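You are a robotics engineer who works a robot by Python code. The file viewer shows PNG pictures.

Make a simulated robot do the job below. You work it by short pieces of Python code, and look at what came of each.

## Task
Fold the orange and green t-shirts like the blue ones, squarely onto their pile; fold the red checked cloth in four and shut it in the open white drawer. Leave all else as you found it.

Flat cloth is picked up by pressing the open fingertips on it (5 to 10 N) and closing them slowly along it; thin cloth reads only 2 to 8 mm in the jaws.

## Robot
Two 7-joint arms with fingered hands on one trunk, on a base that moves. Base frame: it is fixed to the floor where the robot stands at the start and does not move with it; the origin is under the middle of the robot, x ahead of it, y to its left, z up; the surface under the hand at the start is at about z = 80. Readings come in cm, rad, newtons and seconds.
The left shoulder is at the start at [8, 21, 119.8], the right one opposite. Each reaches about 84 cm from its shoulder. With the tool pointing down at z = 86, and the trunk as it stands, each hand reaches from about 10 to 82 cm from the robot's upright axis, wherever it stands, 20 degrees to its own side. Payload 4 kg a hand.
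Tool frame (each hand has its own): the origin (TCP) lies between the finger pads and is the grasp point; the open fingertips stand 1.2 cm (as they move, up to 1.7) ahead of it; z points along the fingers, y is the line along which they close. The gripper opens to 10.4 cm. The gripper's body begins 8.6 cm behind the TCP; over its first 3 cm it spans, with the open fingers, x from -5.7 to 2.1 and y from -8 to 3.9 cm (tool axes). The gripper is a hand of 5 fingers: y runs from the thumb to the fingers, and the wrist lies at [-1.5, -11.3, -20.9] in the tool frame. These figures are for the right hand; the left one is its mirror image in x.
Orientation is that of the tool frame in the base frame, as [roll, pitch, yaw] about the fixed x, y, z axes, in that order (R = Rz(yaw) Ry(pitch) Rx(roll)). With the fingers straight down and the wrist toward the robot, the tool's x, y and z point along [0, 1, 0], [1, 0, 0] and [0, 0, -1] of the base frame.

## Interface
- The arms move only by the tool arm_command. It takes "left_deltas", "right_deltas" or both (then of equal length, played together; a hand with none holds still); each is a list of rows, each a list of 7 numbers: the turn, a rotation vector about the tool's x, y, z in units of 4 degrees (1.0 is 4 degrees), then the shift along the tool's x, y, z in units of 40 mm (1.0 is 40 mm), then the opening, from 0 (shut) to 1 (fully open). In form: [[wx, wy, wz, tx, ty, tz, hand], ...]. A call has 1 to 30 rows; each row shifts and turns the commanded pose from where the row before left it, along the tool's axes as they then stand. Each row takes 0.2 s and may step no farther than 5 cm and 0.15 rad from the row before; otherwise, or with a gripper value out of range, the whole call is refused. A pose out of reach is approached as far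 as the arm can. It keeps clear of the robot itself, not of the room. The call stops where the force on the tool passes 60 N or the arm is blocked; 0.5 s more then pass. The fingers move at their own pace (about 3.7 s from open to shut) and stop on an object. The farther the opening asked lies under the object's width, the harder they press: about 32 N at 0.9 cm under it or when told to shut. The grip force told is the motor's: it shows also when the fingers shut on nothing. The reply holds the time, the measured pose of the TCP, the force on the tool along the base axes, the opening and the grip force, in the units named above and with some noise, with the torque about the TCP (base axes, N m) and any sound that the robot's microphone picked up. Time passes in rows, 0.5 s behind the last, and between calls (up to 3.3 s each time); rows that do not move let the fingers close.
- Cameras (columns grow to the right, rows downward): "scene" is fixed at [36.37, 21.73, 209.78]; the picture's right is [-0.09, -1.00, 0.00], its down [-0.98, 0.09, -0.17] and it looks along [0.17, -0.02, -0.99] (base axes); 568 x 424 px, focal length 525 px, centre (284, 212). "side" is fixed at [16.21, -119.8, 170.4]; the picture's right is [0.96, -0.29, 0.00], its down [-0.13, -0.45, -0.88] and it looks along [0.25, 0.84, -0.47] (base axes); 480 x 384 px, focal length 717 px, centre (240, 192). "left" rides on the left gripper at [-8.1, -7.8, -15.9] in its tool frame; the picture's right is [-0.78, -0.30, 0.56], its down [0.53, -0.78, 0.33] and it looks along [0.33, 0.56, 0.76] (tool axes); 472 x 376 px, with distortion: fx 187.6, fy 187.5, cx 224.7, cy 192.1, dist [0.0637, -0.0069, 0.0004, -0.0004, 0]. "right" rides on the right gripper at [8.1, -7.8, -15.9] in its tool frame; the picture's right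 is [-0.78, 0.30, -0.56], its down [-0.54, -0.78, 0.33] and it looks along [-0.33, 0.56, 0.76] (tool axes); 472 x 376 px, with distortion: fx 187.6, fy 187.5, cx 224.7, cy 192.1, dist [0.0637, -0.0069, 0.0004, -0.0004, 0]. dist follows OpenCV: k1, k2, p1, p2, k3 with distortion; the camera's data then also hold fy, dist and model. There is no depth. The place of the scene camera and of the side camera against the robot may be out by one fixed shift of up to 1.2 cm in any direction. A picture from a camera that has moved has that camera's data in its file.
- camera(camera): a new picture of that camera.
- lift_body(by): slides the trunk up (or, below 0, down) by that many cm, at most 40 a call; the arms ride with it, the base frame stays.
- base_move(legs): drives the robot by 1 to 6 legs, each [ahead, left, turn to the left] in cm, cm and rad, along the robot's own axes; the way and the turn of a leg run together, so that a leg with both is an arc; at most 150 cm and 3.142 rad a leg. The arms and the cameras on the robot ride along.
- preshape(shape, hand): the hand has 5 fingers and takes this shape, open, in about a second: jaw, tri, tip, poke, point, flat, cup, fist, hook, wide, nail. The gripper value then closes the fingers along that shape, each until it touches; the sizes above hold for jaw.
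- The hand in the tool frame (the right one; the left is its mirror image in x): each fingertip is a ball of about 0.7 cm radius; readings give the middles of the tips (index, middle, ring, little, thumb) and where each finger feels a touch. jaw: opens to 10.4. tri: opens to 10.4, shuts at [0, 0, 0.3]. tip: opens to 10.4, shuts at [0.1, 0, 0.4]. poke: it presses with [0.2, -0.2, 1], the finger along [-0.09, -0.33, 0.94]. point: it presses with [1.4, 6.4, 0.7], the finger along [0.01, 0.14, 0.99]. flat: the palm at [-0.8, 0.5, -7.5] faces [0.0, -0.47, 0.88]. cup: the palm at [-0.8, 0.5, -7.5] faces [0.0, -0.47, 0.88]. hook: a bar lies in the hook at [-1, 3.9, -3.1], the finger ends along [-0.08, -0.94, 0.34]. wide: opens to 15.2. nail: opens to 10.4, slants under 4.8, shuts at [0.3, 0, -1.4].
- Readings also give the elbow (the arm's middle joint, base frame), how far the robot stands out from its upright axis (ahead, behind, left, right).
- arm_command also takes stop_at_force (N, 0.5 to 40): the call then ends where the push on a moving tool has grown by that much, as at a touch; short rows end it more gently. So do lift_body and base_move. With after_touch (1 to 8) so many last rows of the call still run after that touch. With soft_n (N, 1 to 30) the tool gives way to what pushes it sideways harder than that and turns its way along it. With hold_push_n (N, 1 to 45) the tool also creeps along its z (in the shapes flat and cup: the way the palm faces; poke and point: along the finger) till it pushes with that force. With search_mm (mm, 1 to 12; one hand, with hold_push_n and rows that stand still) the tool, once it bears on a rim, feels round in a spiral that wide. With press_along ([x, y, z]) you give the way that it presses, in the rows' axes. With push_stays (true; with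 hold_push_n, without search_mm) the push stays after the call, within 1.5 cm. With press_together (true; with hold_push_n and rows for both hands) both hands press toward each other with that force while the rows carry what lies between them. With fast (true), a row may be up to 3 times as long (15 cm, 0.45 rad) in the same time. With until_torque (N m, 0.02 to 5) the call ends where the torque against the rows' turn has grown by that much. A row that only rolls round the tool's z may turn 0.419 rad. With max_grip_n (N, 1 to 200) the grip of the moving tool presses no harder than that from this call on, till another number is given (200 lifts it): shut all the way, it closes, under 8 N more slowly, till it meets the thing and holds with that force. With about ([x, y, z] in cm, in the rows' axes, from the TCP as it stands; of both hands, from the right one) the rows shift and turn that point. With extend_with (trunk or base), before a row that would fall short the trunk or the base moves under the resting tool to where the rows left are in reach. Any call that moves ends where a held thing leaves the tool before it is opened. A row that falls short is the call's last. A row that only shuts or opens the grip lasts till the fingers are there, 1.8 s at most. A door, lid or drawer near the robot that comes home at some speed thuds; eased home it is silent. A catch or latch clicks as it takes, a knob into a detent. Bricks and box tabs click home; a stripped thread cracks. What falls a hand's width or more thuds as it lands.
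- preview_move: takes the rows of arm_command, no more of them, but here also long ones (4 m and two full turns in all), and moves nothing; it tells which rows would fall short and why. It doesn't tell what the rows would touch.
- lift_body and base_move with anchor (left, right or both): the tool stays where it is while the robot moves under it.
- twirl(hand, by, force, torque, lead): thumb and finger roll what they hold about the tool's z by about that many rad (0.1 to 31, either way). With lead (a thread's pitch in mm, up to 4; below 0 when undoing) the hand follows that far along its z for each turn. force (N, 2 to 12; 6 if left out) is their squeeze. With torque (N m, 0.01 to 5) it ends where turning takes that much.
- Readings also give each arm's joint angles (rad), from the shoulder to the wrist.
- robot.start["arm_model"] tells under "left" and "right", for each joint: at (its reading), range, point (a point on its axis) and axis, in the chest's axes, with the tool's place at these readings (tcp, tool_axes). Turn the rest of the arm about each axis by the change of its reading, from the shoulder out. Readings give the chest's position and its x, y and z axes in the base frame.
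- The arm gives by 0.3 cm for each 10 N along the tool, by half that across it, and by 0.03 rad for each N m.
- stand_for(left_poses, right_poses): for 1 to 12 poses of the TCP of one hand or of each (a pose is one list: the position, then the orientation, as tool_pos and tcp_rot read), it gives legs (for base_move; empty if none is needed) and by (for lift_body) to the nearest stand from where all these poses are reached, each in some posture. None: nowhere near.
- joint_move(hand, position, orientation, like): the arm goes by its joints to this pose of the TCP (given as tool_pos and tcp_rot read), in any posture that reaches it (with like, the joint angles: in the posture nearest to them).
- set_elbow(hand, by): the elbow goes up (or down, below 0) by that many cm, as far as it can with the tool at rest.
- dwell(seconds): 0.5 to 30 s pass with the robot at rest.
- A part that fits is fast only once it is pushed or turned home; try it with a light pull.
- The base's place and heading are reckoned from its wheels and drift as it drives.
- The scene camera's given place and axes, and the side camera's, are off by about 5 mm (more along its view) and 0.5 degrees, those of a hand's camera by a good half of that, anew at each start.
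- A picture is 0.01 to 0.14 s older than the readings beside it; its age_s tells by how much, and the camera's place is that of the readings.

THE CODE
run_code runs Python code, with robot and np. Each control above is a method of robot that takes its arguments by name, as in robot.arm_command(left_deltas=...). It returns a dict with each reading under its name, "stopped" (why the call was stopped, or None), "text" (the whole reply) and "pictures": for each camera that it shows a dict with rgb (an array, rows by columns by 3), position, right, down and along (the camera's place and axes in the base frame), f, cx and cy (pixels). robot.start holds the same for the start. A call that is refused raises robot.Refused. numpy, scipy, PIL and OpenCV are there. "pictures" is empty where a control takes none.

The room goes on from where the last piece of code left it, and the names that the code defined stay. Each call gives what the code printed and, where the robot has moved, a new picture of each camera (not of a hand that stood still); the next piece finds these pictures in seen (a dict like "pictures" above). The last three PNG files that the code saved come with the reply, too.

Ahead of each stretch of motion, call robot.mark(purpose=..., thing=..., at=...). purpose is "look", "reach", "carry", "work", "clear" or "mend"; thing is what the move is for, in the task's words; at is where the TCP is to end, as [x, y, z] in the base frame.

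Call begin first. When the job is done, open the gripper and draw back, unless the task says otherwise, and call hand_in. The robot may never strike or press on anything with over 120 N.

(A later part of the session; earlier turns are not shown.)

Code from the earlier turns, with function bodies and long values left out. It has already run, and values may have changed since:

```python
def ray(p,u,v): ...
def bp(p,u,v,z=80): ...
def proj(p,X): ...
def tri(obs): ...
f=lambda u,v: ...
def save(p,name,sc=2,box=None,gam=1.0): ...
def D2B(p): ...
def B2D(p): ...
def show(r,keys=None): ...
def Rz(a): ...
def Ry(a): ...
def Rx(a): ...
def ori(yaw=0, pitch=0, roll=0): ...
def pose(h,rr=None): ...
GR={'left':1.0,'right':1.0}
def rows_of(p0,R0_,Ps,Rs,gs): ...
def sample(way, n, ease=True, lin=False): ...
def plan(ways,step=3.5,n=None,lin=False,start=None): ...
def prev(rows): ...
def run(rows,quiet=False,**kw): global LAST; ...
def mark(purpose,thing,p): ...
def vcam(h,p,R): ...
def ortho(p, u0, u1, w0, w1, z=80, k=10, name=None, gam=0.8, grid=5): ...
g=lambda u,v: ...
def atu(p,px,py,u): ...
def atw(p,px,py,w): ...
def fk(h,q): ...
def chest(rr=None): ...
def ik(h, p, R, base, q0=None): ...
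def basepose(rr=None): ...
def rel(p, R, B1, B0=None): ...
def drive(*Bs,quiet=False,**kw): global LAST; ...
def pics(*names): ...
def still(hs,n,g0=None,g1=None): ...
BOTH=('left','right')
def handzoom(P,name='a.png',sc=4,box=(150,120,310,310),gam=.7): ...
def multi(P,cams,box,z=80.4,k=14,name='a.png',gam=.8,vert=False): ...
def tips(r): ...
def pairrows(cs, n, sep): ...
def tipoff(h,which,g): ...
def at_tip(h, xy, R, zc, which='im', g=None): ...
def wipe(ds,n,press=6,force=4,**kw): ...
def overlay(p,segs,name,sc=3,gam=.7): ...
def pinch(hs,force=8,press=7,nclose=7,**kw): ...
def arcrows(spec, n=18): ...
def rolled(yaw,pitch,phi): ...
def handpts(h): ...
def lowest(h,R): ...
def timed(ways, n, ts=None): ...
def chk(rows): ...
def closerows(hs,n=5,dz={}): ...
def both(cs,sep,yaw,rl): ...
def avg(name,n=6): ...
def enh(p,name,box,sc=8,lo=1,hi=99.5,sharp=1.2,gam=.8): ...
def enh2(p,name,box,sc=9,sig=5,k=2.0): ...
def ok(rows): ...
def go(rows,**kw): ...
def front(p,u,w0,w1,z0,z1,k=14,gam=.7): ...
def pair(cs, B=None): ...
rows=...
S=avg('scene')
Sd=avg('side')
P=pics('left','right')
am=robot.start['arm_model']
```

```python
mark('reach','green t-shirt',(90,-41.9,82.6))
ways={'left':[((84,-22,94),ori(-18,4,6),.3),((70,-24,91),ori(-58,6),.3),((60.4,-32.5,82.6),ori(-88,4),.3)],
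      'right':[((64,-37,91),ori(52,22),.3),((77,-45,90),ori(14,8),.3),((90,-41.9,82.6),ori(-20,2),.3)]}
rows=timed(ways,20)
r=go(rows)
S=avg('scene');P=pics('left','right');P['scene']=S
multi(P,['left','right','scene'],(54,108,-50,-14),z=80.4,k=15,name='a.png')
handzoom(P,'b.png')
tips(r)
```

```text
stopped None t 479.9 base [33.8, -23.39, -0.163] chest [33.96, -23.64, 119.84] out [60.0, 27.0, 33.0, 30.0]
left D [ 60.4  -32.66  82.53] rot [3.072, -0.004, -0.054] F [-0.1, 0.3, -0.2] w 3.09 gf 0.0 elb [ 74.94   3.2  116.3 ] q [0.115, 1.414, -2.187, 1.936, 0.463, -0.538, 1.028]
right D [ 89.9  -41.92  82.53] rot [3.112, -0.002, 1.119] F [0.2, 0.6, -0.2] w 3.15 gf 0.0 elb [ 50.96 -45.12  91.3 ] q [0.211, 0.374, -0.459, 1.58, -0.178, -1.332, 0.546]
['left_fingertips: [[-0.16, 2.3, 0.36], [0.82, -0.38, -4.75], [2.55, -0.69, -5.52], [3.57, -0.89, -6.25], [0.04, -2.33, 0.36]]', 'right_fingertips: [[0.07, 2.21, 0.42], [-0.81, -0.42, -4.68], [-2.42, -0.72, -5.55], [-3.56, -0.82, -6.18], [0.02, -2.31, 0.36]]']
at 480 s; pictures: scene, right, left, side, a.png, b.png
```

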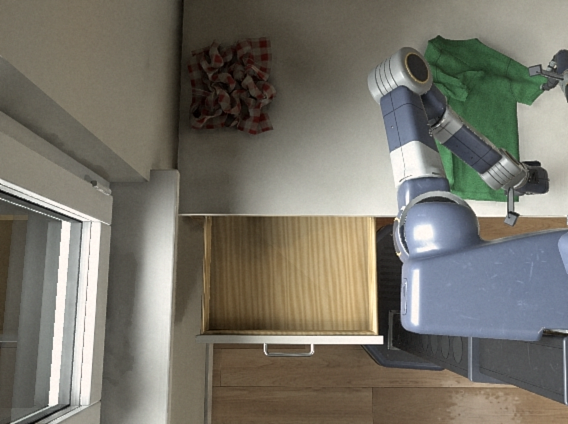

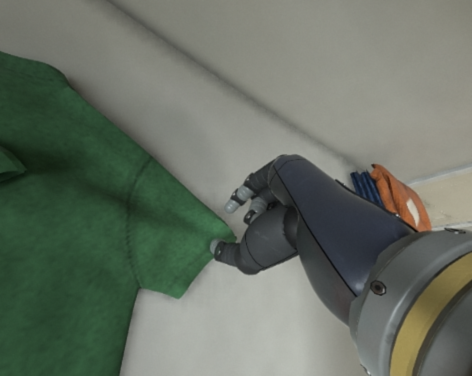

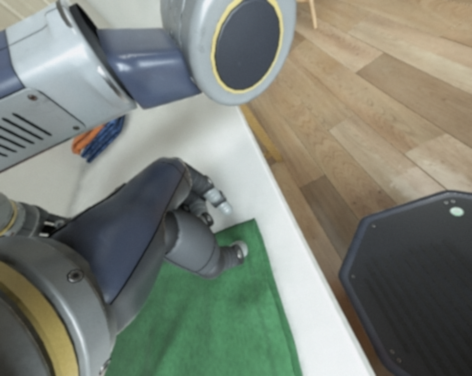

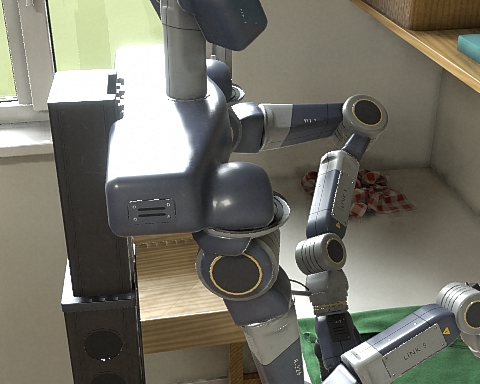

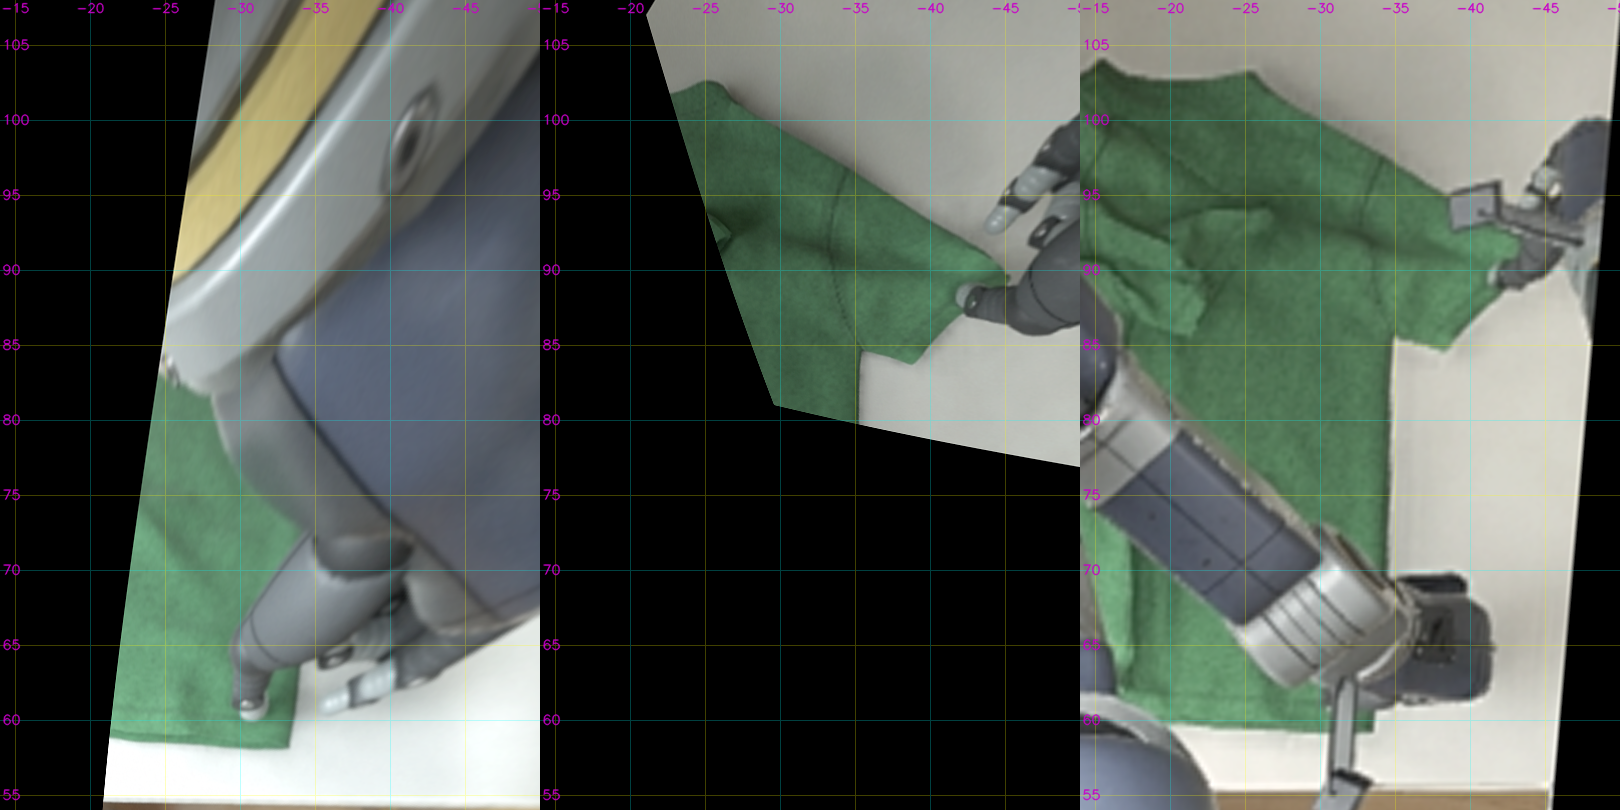

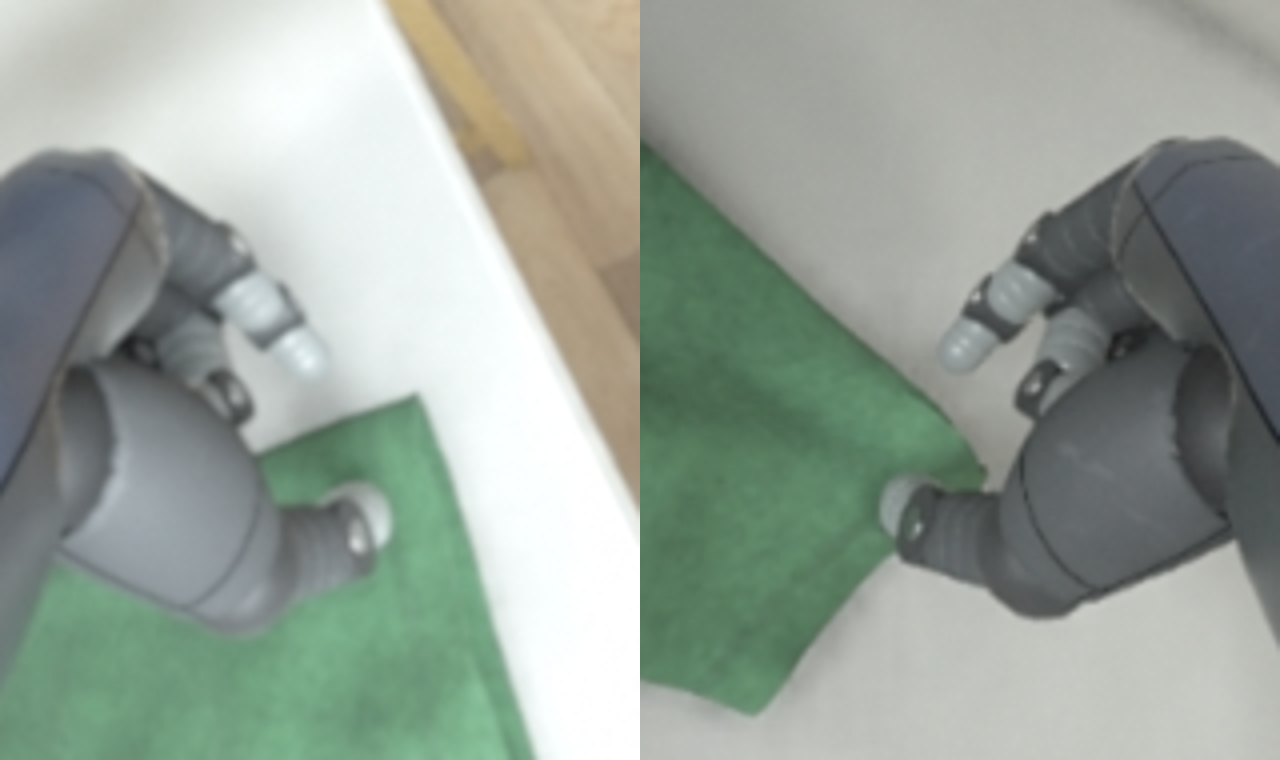

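```python
mark('reach','green t-shirt',(90.5,-42,81.1))
rows=timed({'left':[((60.3,-32.6,82.0),ori(-88,2),.3)],'right':[((90.5,-42.1,82.0),ori(-20,2),.3)]},2)
go(rows,quiet=True)
r=pinch(BOTH,force=7,press=5,nclose=6)
P=pics('left','right');handzoom(P,'b.png')
```

```text
stopped None t 486.0 base [33.8, -23.39, -0.163] chest [33.82, -23.56, 119.85] out [60.0, 27.0, 32.0, 29.0]
left D [ 60.17 -32.63  81.14] rot [3.101, 0.0, -0.061] F [-1.1, 1.6, 9.8] w 1.21 gf 10.3 elb [ 74.94   2.09 115.9 ] q [0.08, 1.4, -2.206, 1.895, 0.487, -0.529, 1.014]
right D [ 90.57 -42.13  81.09] rot [3.103, -0.005, 1.128] F [0.7, 0.4, 6.7] w 1.34 gf 9.5 elb [ 50.76 -45.14  91.2 ] q [0.216, 0.368, -0.454, 1.527, -0.176, -1.26, 0.543]
['left_fingertips: [[-0.02, 0.74, 0.25], [0.88, -0.17, -5.9], [2.5, -0.39, -6.48], [3.65, -0.52, -6.98], [-0.04, -0.76, 0.07]]', 'right_fingertips: [[0.04, 0.79, 0.21], [-0.8, -0.24, -5.85], [-2.53, -0.36, -6.48], [-3.72, -0.49, -7.12], [0.08, -0.79, 0.12]]']
at 486 s; pictures: scene, right, left, side, b.png
```

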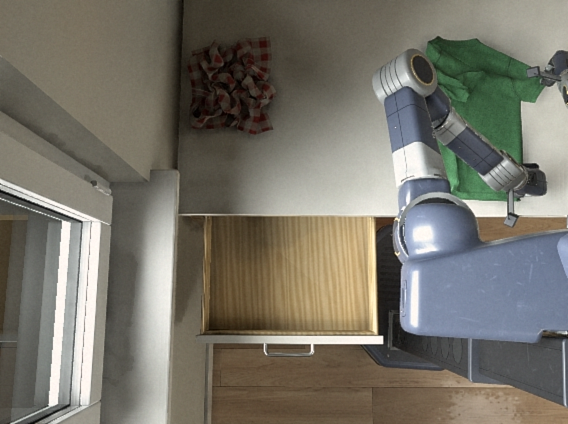

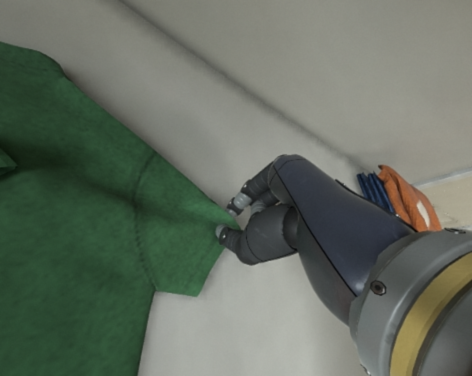

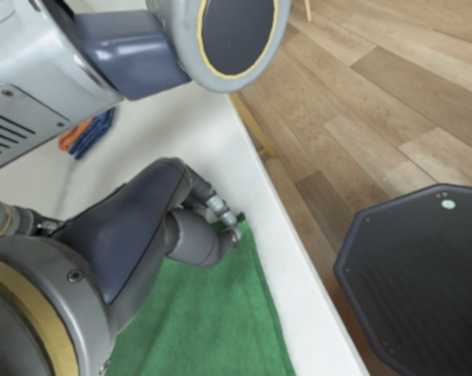

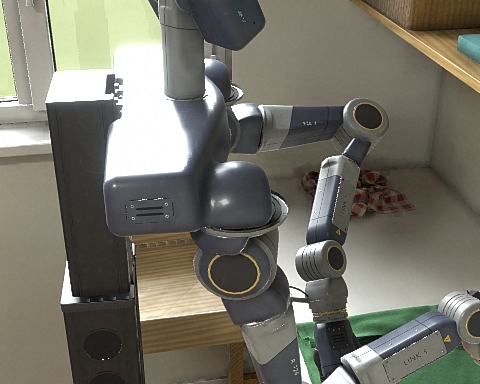

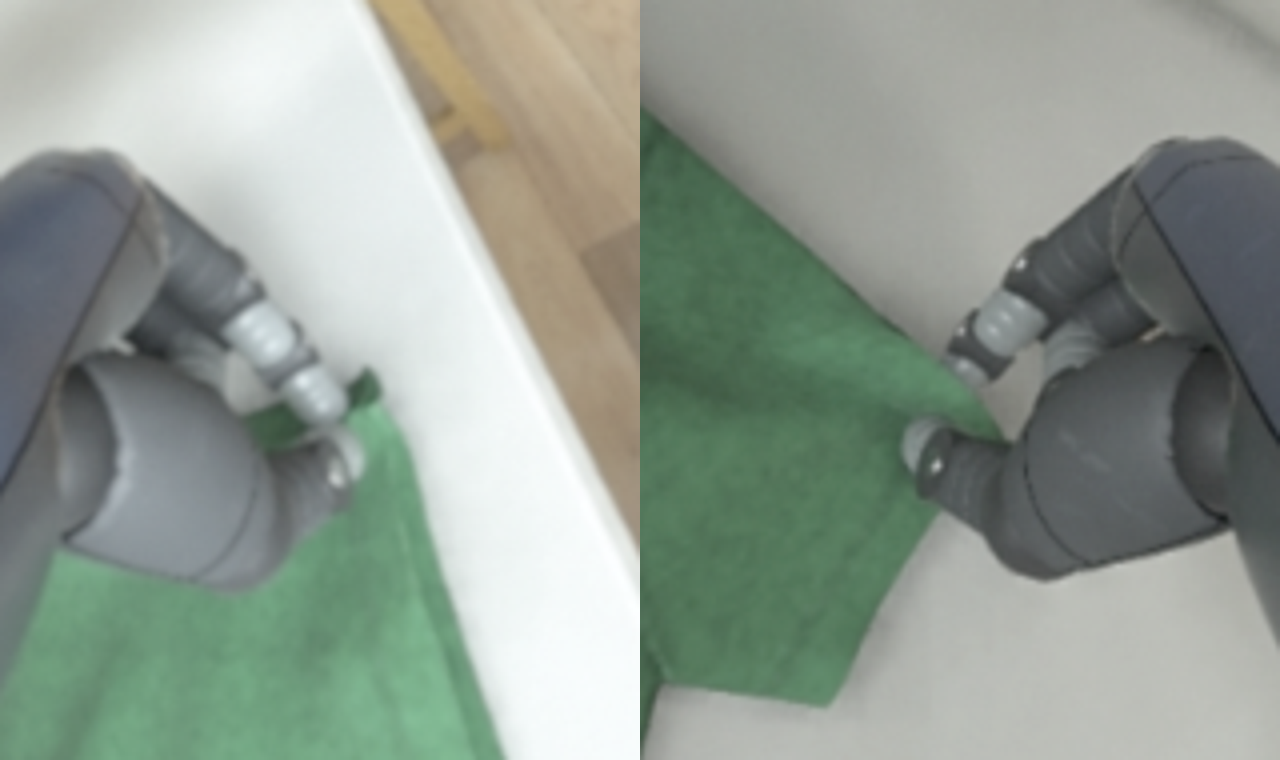

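```python
S=avg('scene');Sd=avg('side');P['scene']=S;P['side']=Sd
multi(P,['scene','right','side'],(54,108,-48,-4),z=80.6,k=14,name='a.png')
```

```text
at 486 s; pictures: a.png
```

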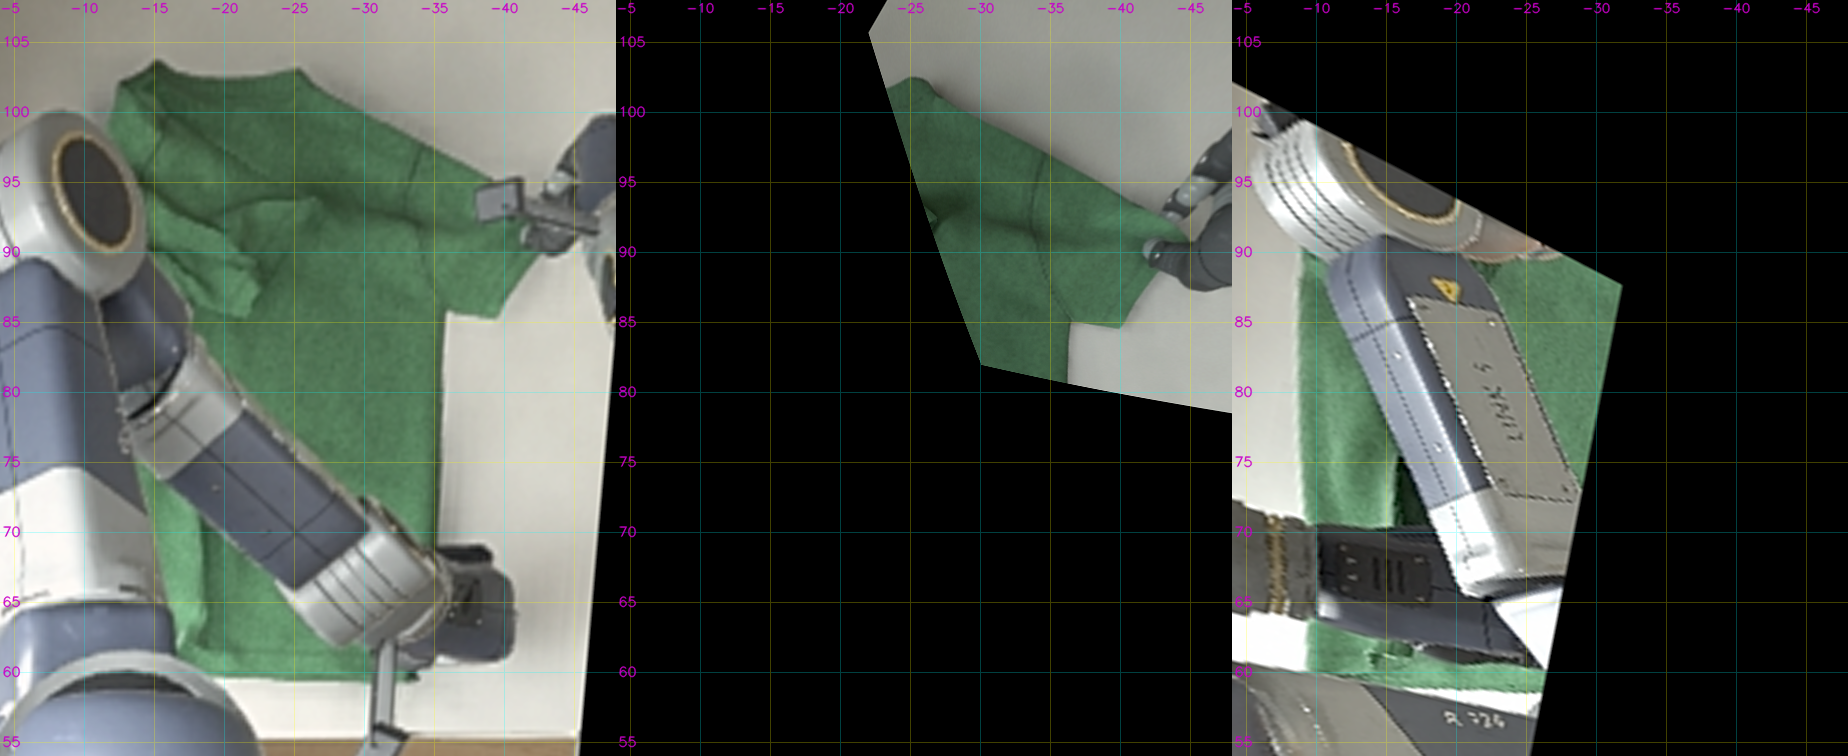

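```python
mark('work','green t-shirt',(91,-19.5,86))
ways={'right':[((90.8,-39.5,86.8),ori(-18,2,-3)),((91,-31.5,92.3),ori(-14,2,-10)),((91,-25,91),ori(-10,2,-18)),((91,-19.5,86.3),ori(-6,2,-25))],
      'left':[((60.3,-32,83.2),ori(-88,8)),((60.5,-29,85),ori(-88,20)),((60.7,-26,84.6),ori(-88,31)),((60.8,-23,83.1),ori(-88,40))]}
rows=timed(ways,20)
r=go(rows)
S=avg('scene');Sd=avg('side');P=pics('left','right');P['side']=Sd;P['scene']=S
multi(P,['scene','left','right','side'],(54,108,-36,-4),z=81,k=14,name='a.png')
handzoom(P,'b.png',sc=2,box=(0,0,472,376))
```

```text
stopped None t 491.2 base [33.8, -23.39, -0.163] chest [33.96, -23.47, 119.71] out [59.0, 27.0, 53.0, 30.0]
left D [ 60.97 -22.97  82.85] rot [2.449, 0.007, -0.06] F [-1.9, -0.2, 1.0] w 1.14 gf 10.3 elb [ 54.56  24.94 105.4 ] q [1.236, 1.021, -2.508, 1.871, -0.148, 0.386, 0.675]
right D [ 91.05 -19.48  85.92] rot [3.105, 0.436, 1.356] F [0.2, 1.4, -0.1] w 1.32 gf 9.9 elb [ 62.96 -35.13  98.9 ] q [-0.438, 0.859, -0.675, 1.012, -0.295, -1.651, 0.798]
at 493 s; pictures: scene, right, left, side, a.png, b.png
```

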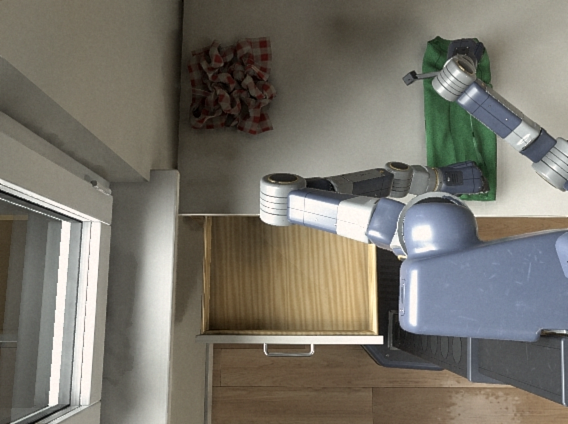

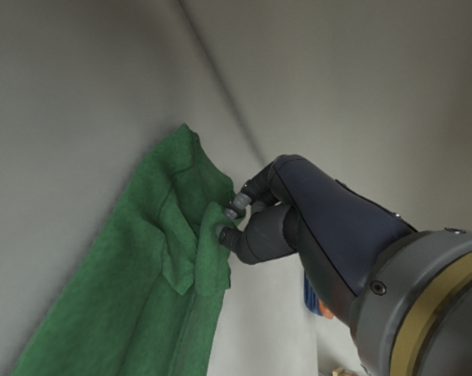

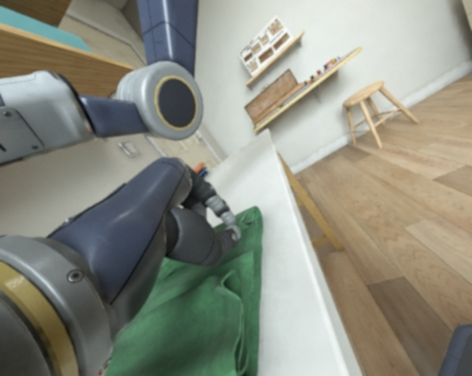

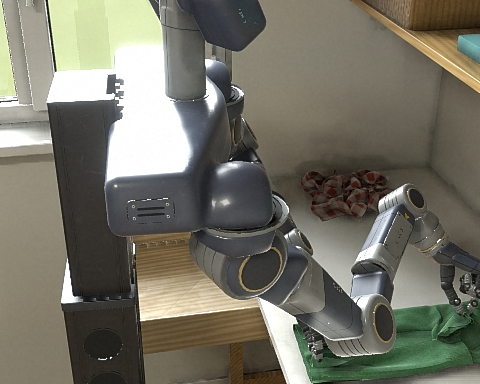

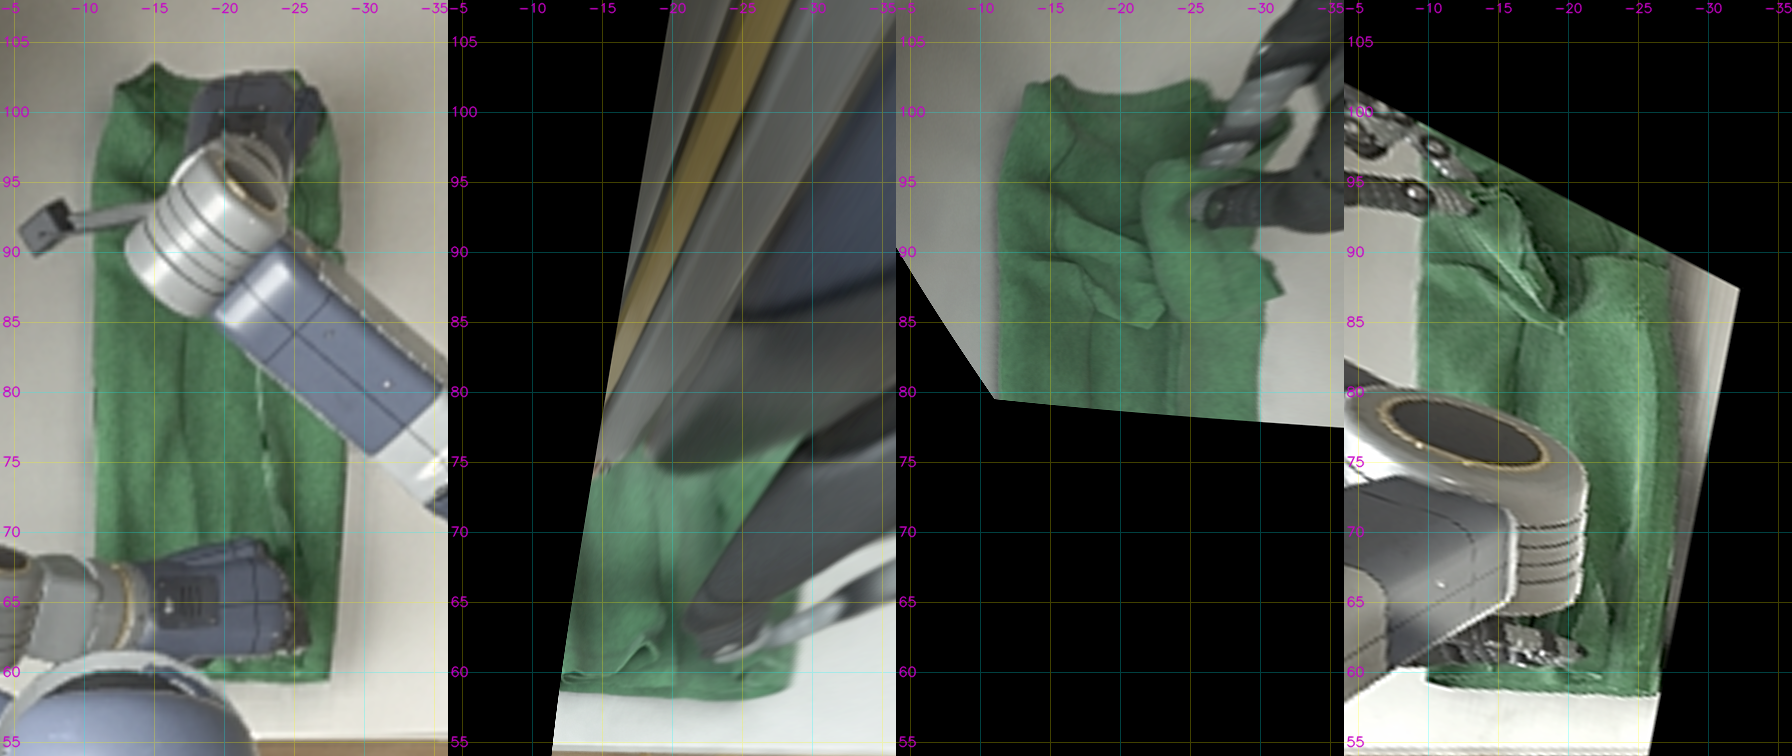

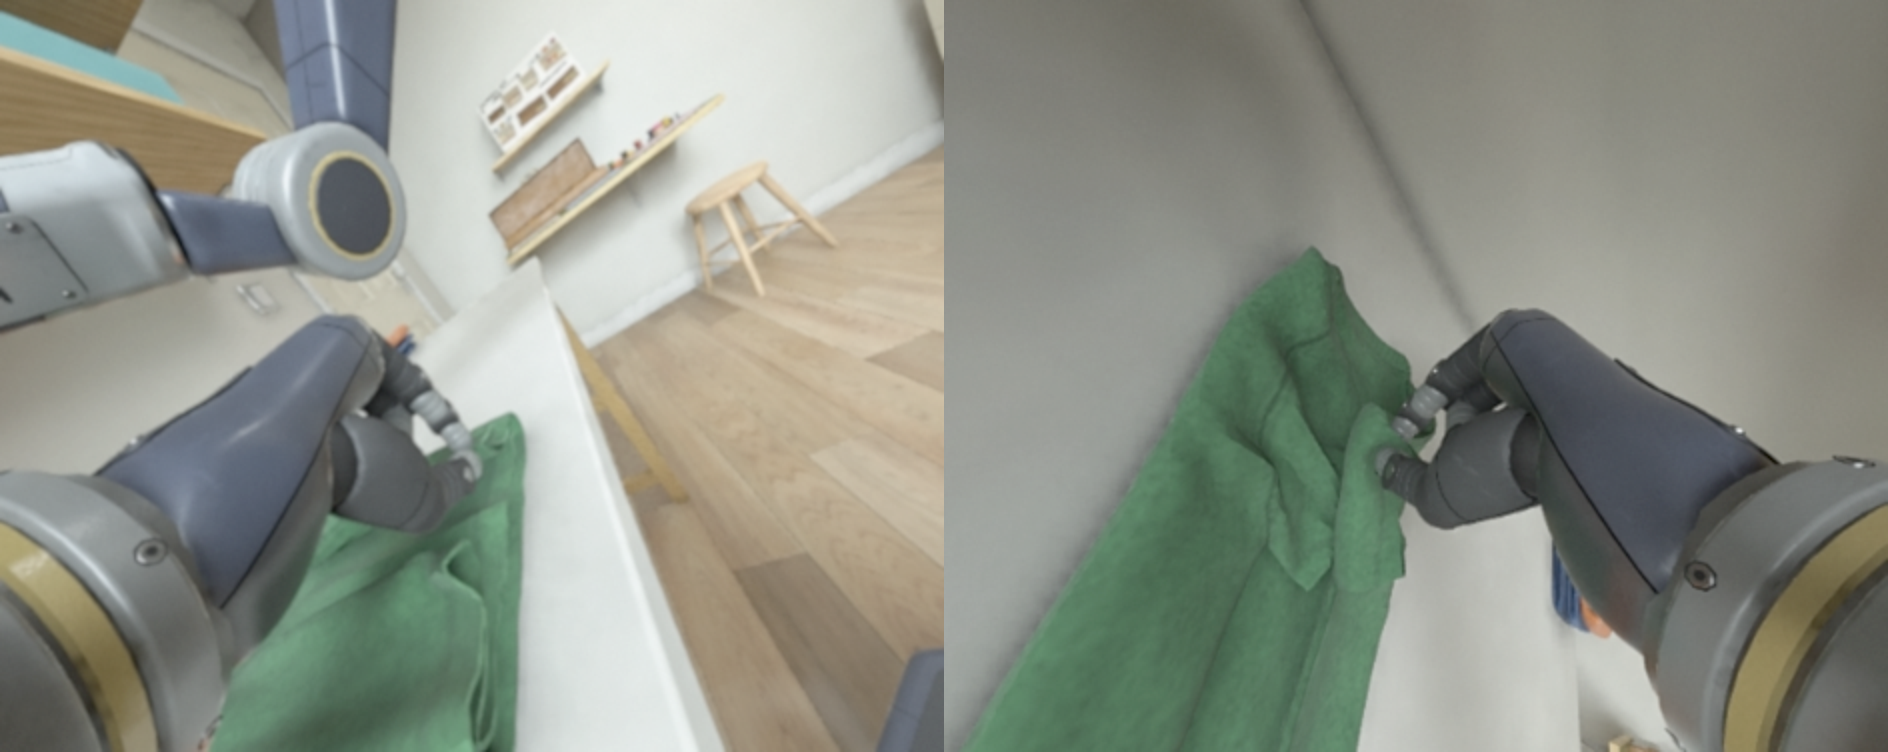

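```python
save(Sd,'a.png',8,(380,260,480,384))
Rr=avg('right');save(Rr,'b.png',6,(130,110,300,330),.6)
```

```text
at 497 s; pictures: a.png, b.png
```

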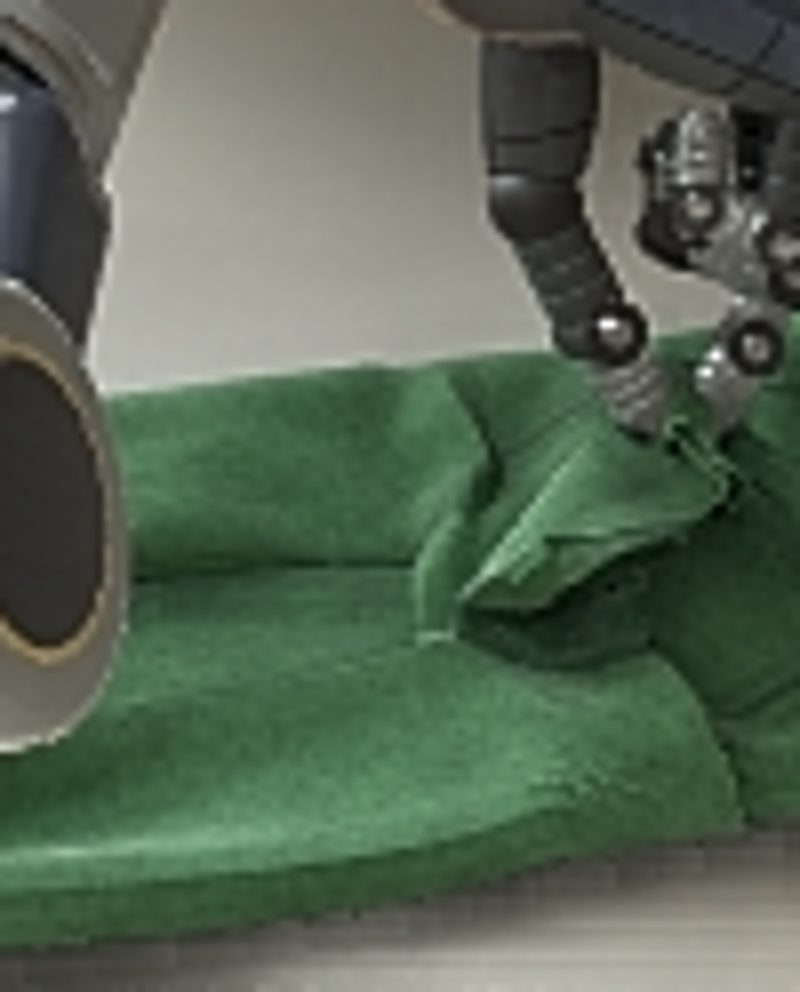

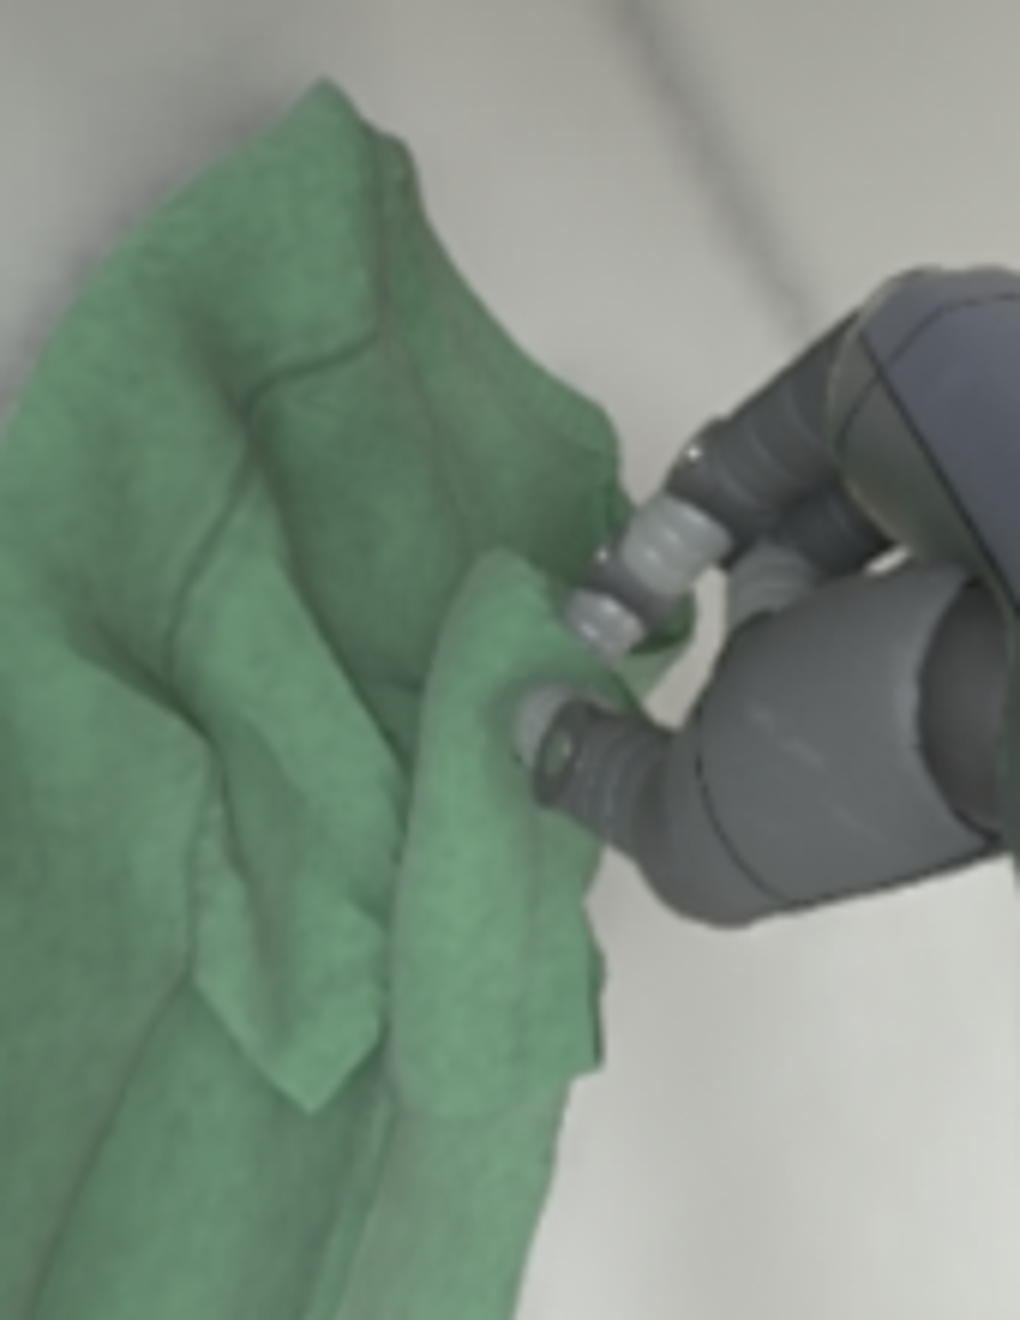

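```python
mark('work','green t-shirt',(91,-16.8,84.6))
ways={'right':[((91,-16.8,84.6),ori(-6,2,-42))],
      'left':[((60.8,-22.3,82.7),ori(-88,42))]}
rows=timed(ways,6)
r=go(rows)
S=avg('scene');Sd=avg('side');P=pics('left','right');P['side']=Sd;P['scene']=S
multi(P,['scene','left','right','side'],(54,108,-36,-4),z=81,k=14,name='a.png')
save(Sd,'b.png',8,(380,260,480,384))
```

```text
stopped None t 498.5 base [33.8, -23.39, -0.163] chest [33.97, -23.43, 119.76] out [59.0, 27.0, 53.0, 30.0]
left D [ 60.82 -22.32  82.67] rot [2.41, -0.001, -0.06] F [-2.6, -1.2, 1.0] w 1.14 gf 10.0 elb [ 52.83  25.18 104.9 ] q [1.299, 1.0, -2.527, 1.84, -0.185, 0.464, 0.661]
right D [ 90.99 -16.8   84.61] rot [3.099, 0.733, 1.342] F [2.3, 2.0, 0.3] w 1.31 gf 10.1 elb [ 63.54 -27.64 103.79] q [-0.709, 1.059, -0.717, 0.456, -0.321, -1.63, 0.843]
at 499 s; pictures: scene, right, left, side, a.png, b.png
```

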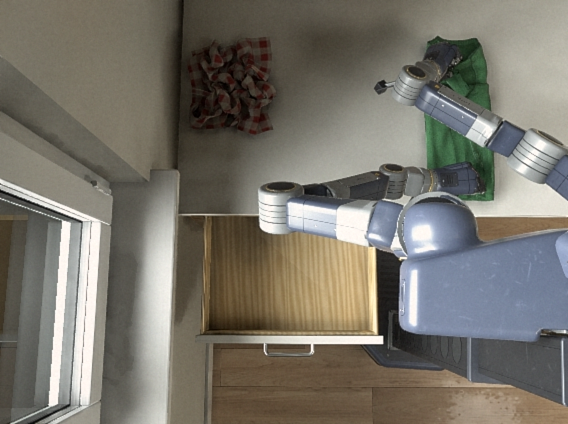

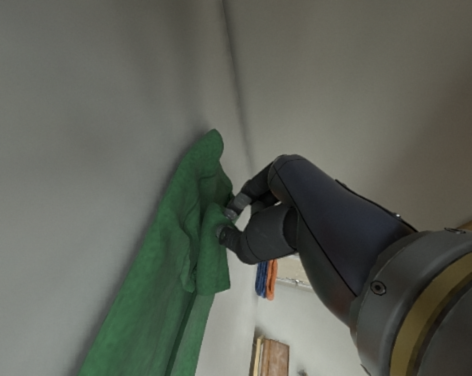

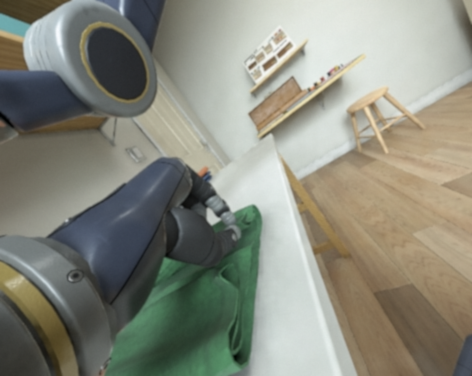

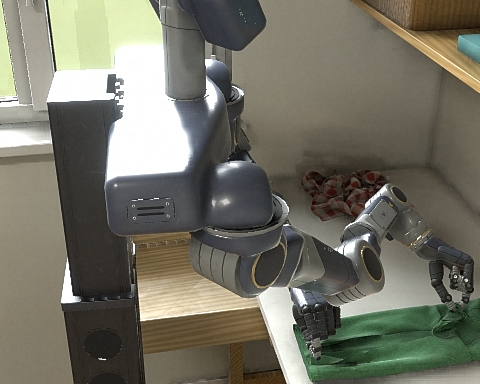

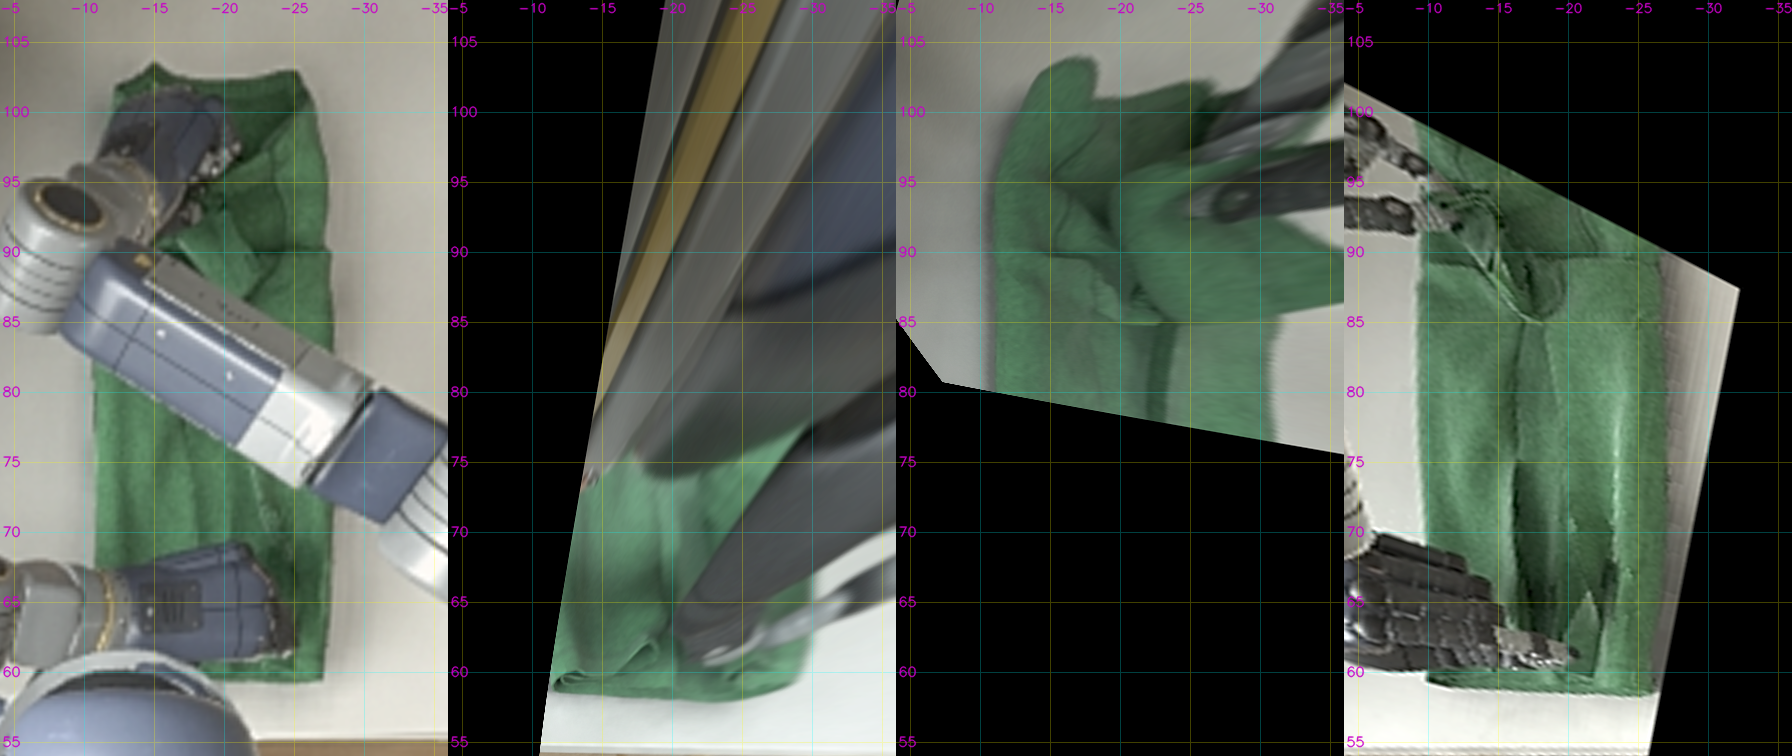

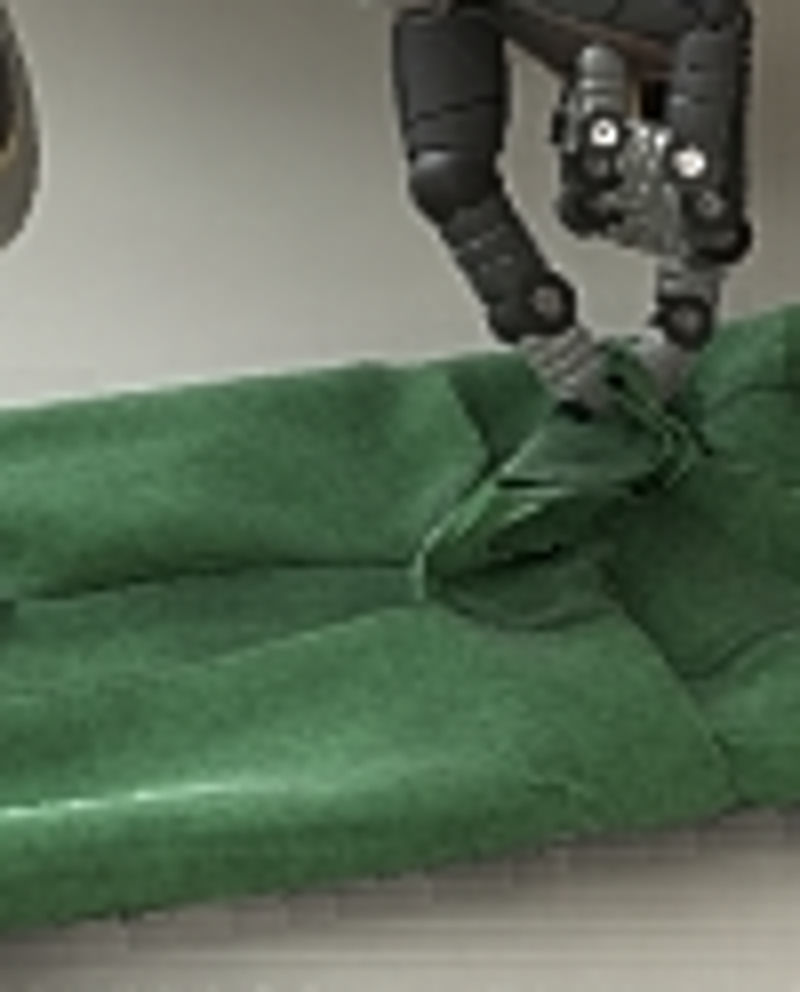

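```python
mark('clear','green t-shirt',(91,-11,88))
rows={h:[[0,0,0,0,0,0,g] for g in (0.08,0.16,0.2,0.22,0.22)] for h in BOTH}
for h in BOTH: GR[h]=.22
r2=timed({'right':[((90.5,-14,84.3),ori(-6,2,-40),.22),((90,-11.5,85),ori(-6,2,-36),.24),((89,-10.5,89),ori(-6,2,-25),.3)],
          'left':[((60.8,-20,83),ori(-88,42),.24),((60.8,-17.5,83.8),ori(-88,40),.26),((61,-14.5,88),ori(-80,32),.3)]},9)
for h in BOTH: rows[h]+=r2[h]
r=go(rows)
S=avg('scene');Sd=avg('side');P=pics('left','right');P['side']=Sd;P['scene']=S
multi(P,['scene','left','right','side'],(54,108,-36,-4),z=81,k=14,name='a.png')
save(Sd,'b.png',6,(280,260,480,384))
```

```text
stopped None t 502.6 base [33.8, -23.39, -0.163] chest [33.96, -23.38, 119.76] out [57.0, 27.0, 58.0, 30.0]
left D [ 60.99 -14.47  88.  ] rot [2.576, -0.004, 0.071] F [-2.3, -0.9, 1.2] w 3.08 gf 0.0 elb [ 48.88  29.72 115.5 ] q [1.48, 1.372, -2.541, 2.154, -0.131, 0.346, 0.73]
right D [ 88.95 -10.47  88.99] rot [3.099, 0.441, 1.35] F [1.5, 1.8, 0.1] w 3.17 gf 0.0 elb [ 63.36 -27.86 103.4 ] q [-0.696, 1.047, -0.63, 0.742, -0.265, -1.695, 0.908]
at 503 s; pictures: scene, right, left, side, a.png, b.png
```

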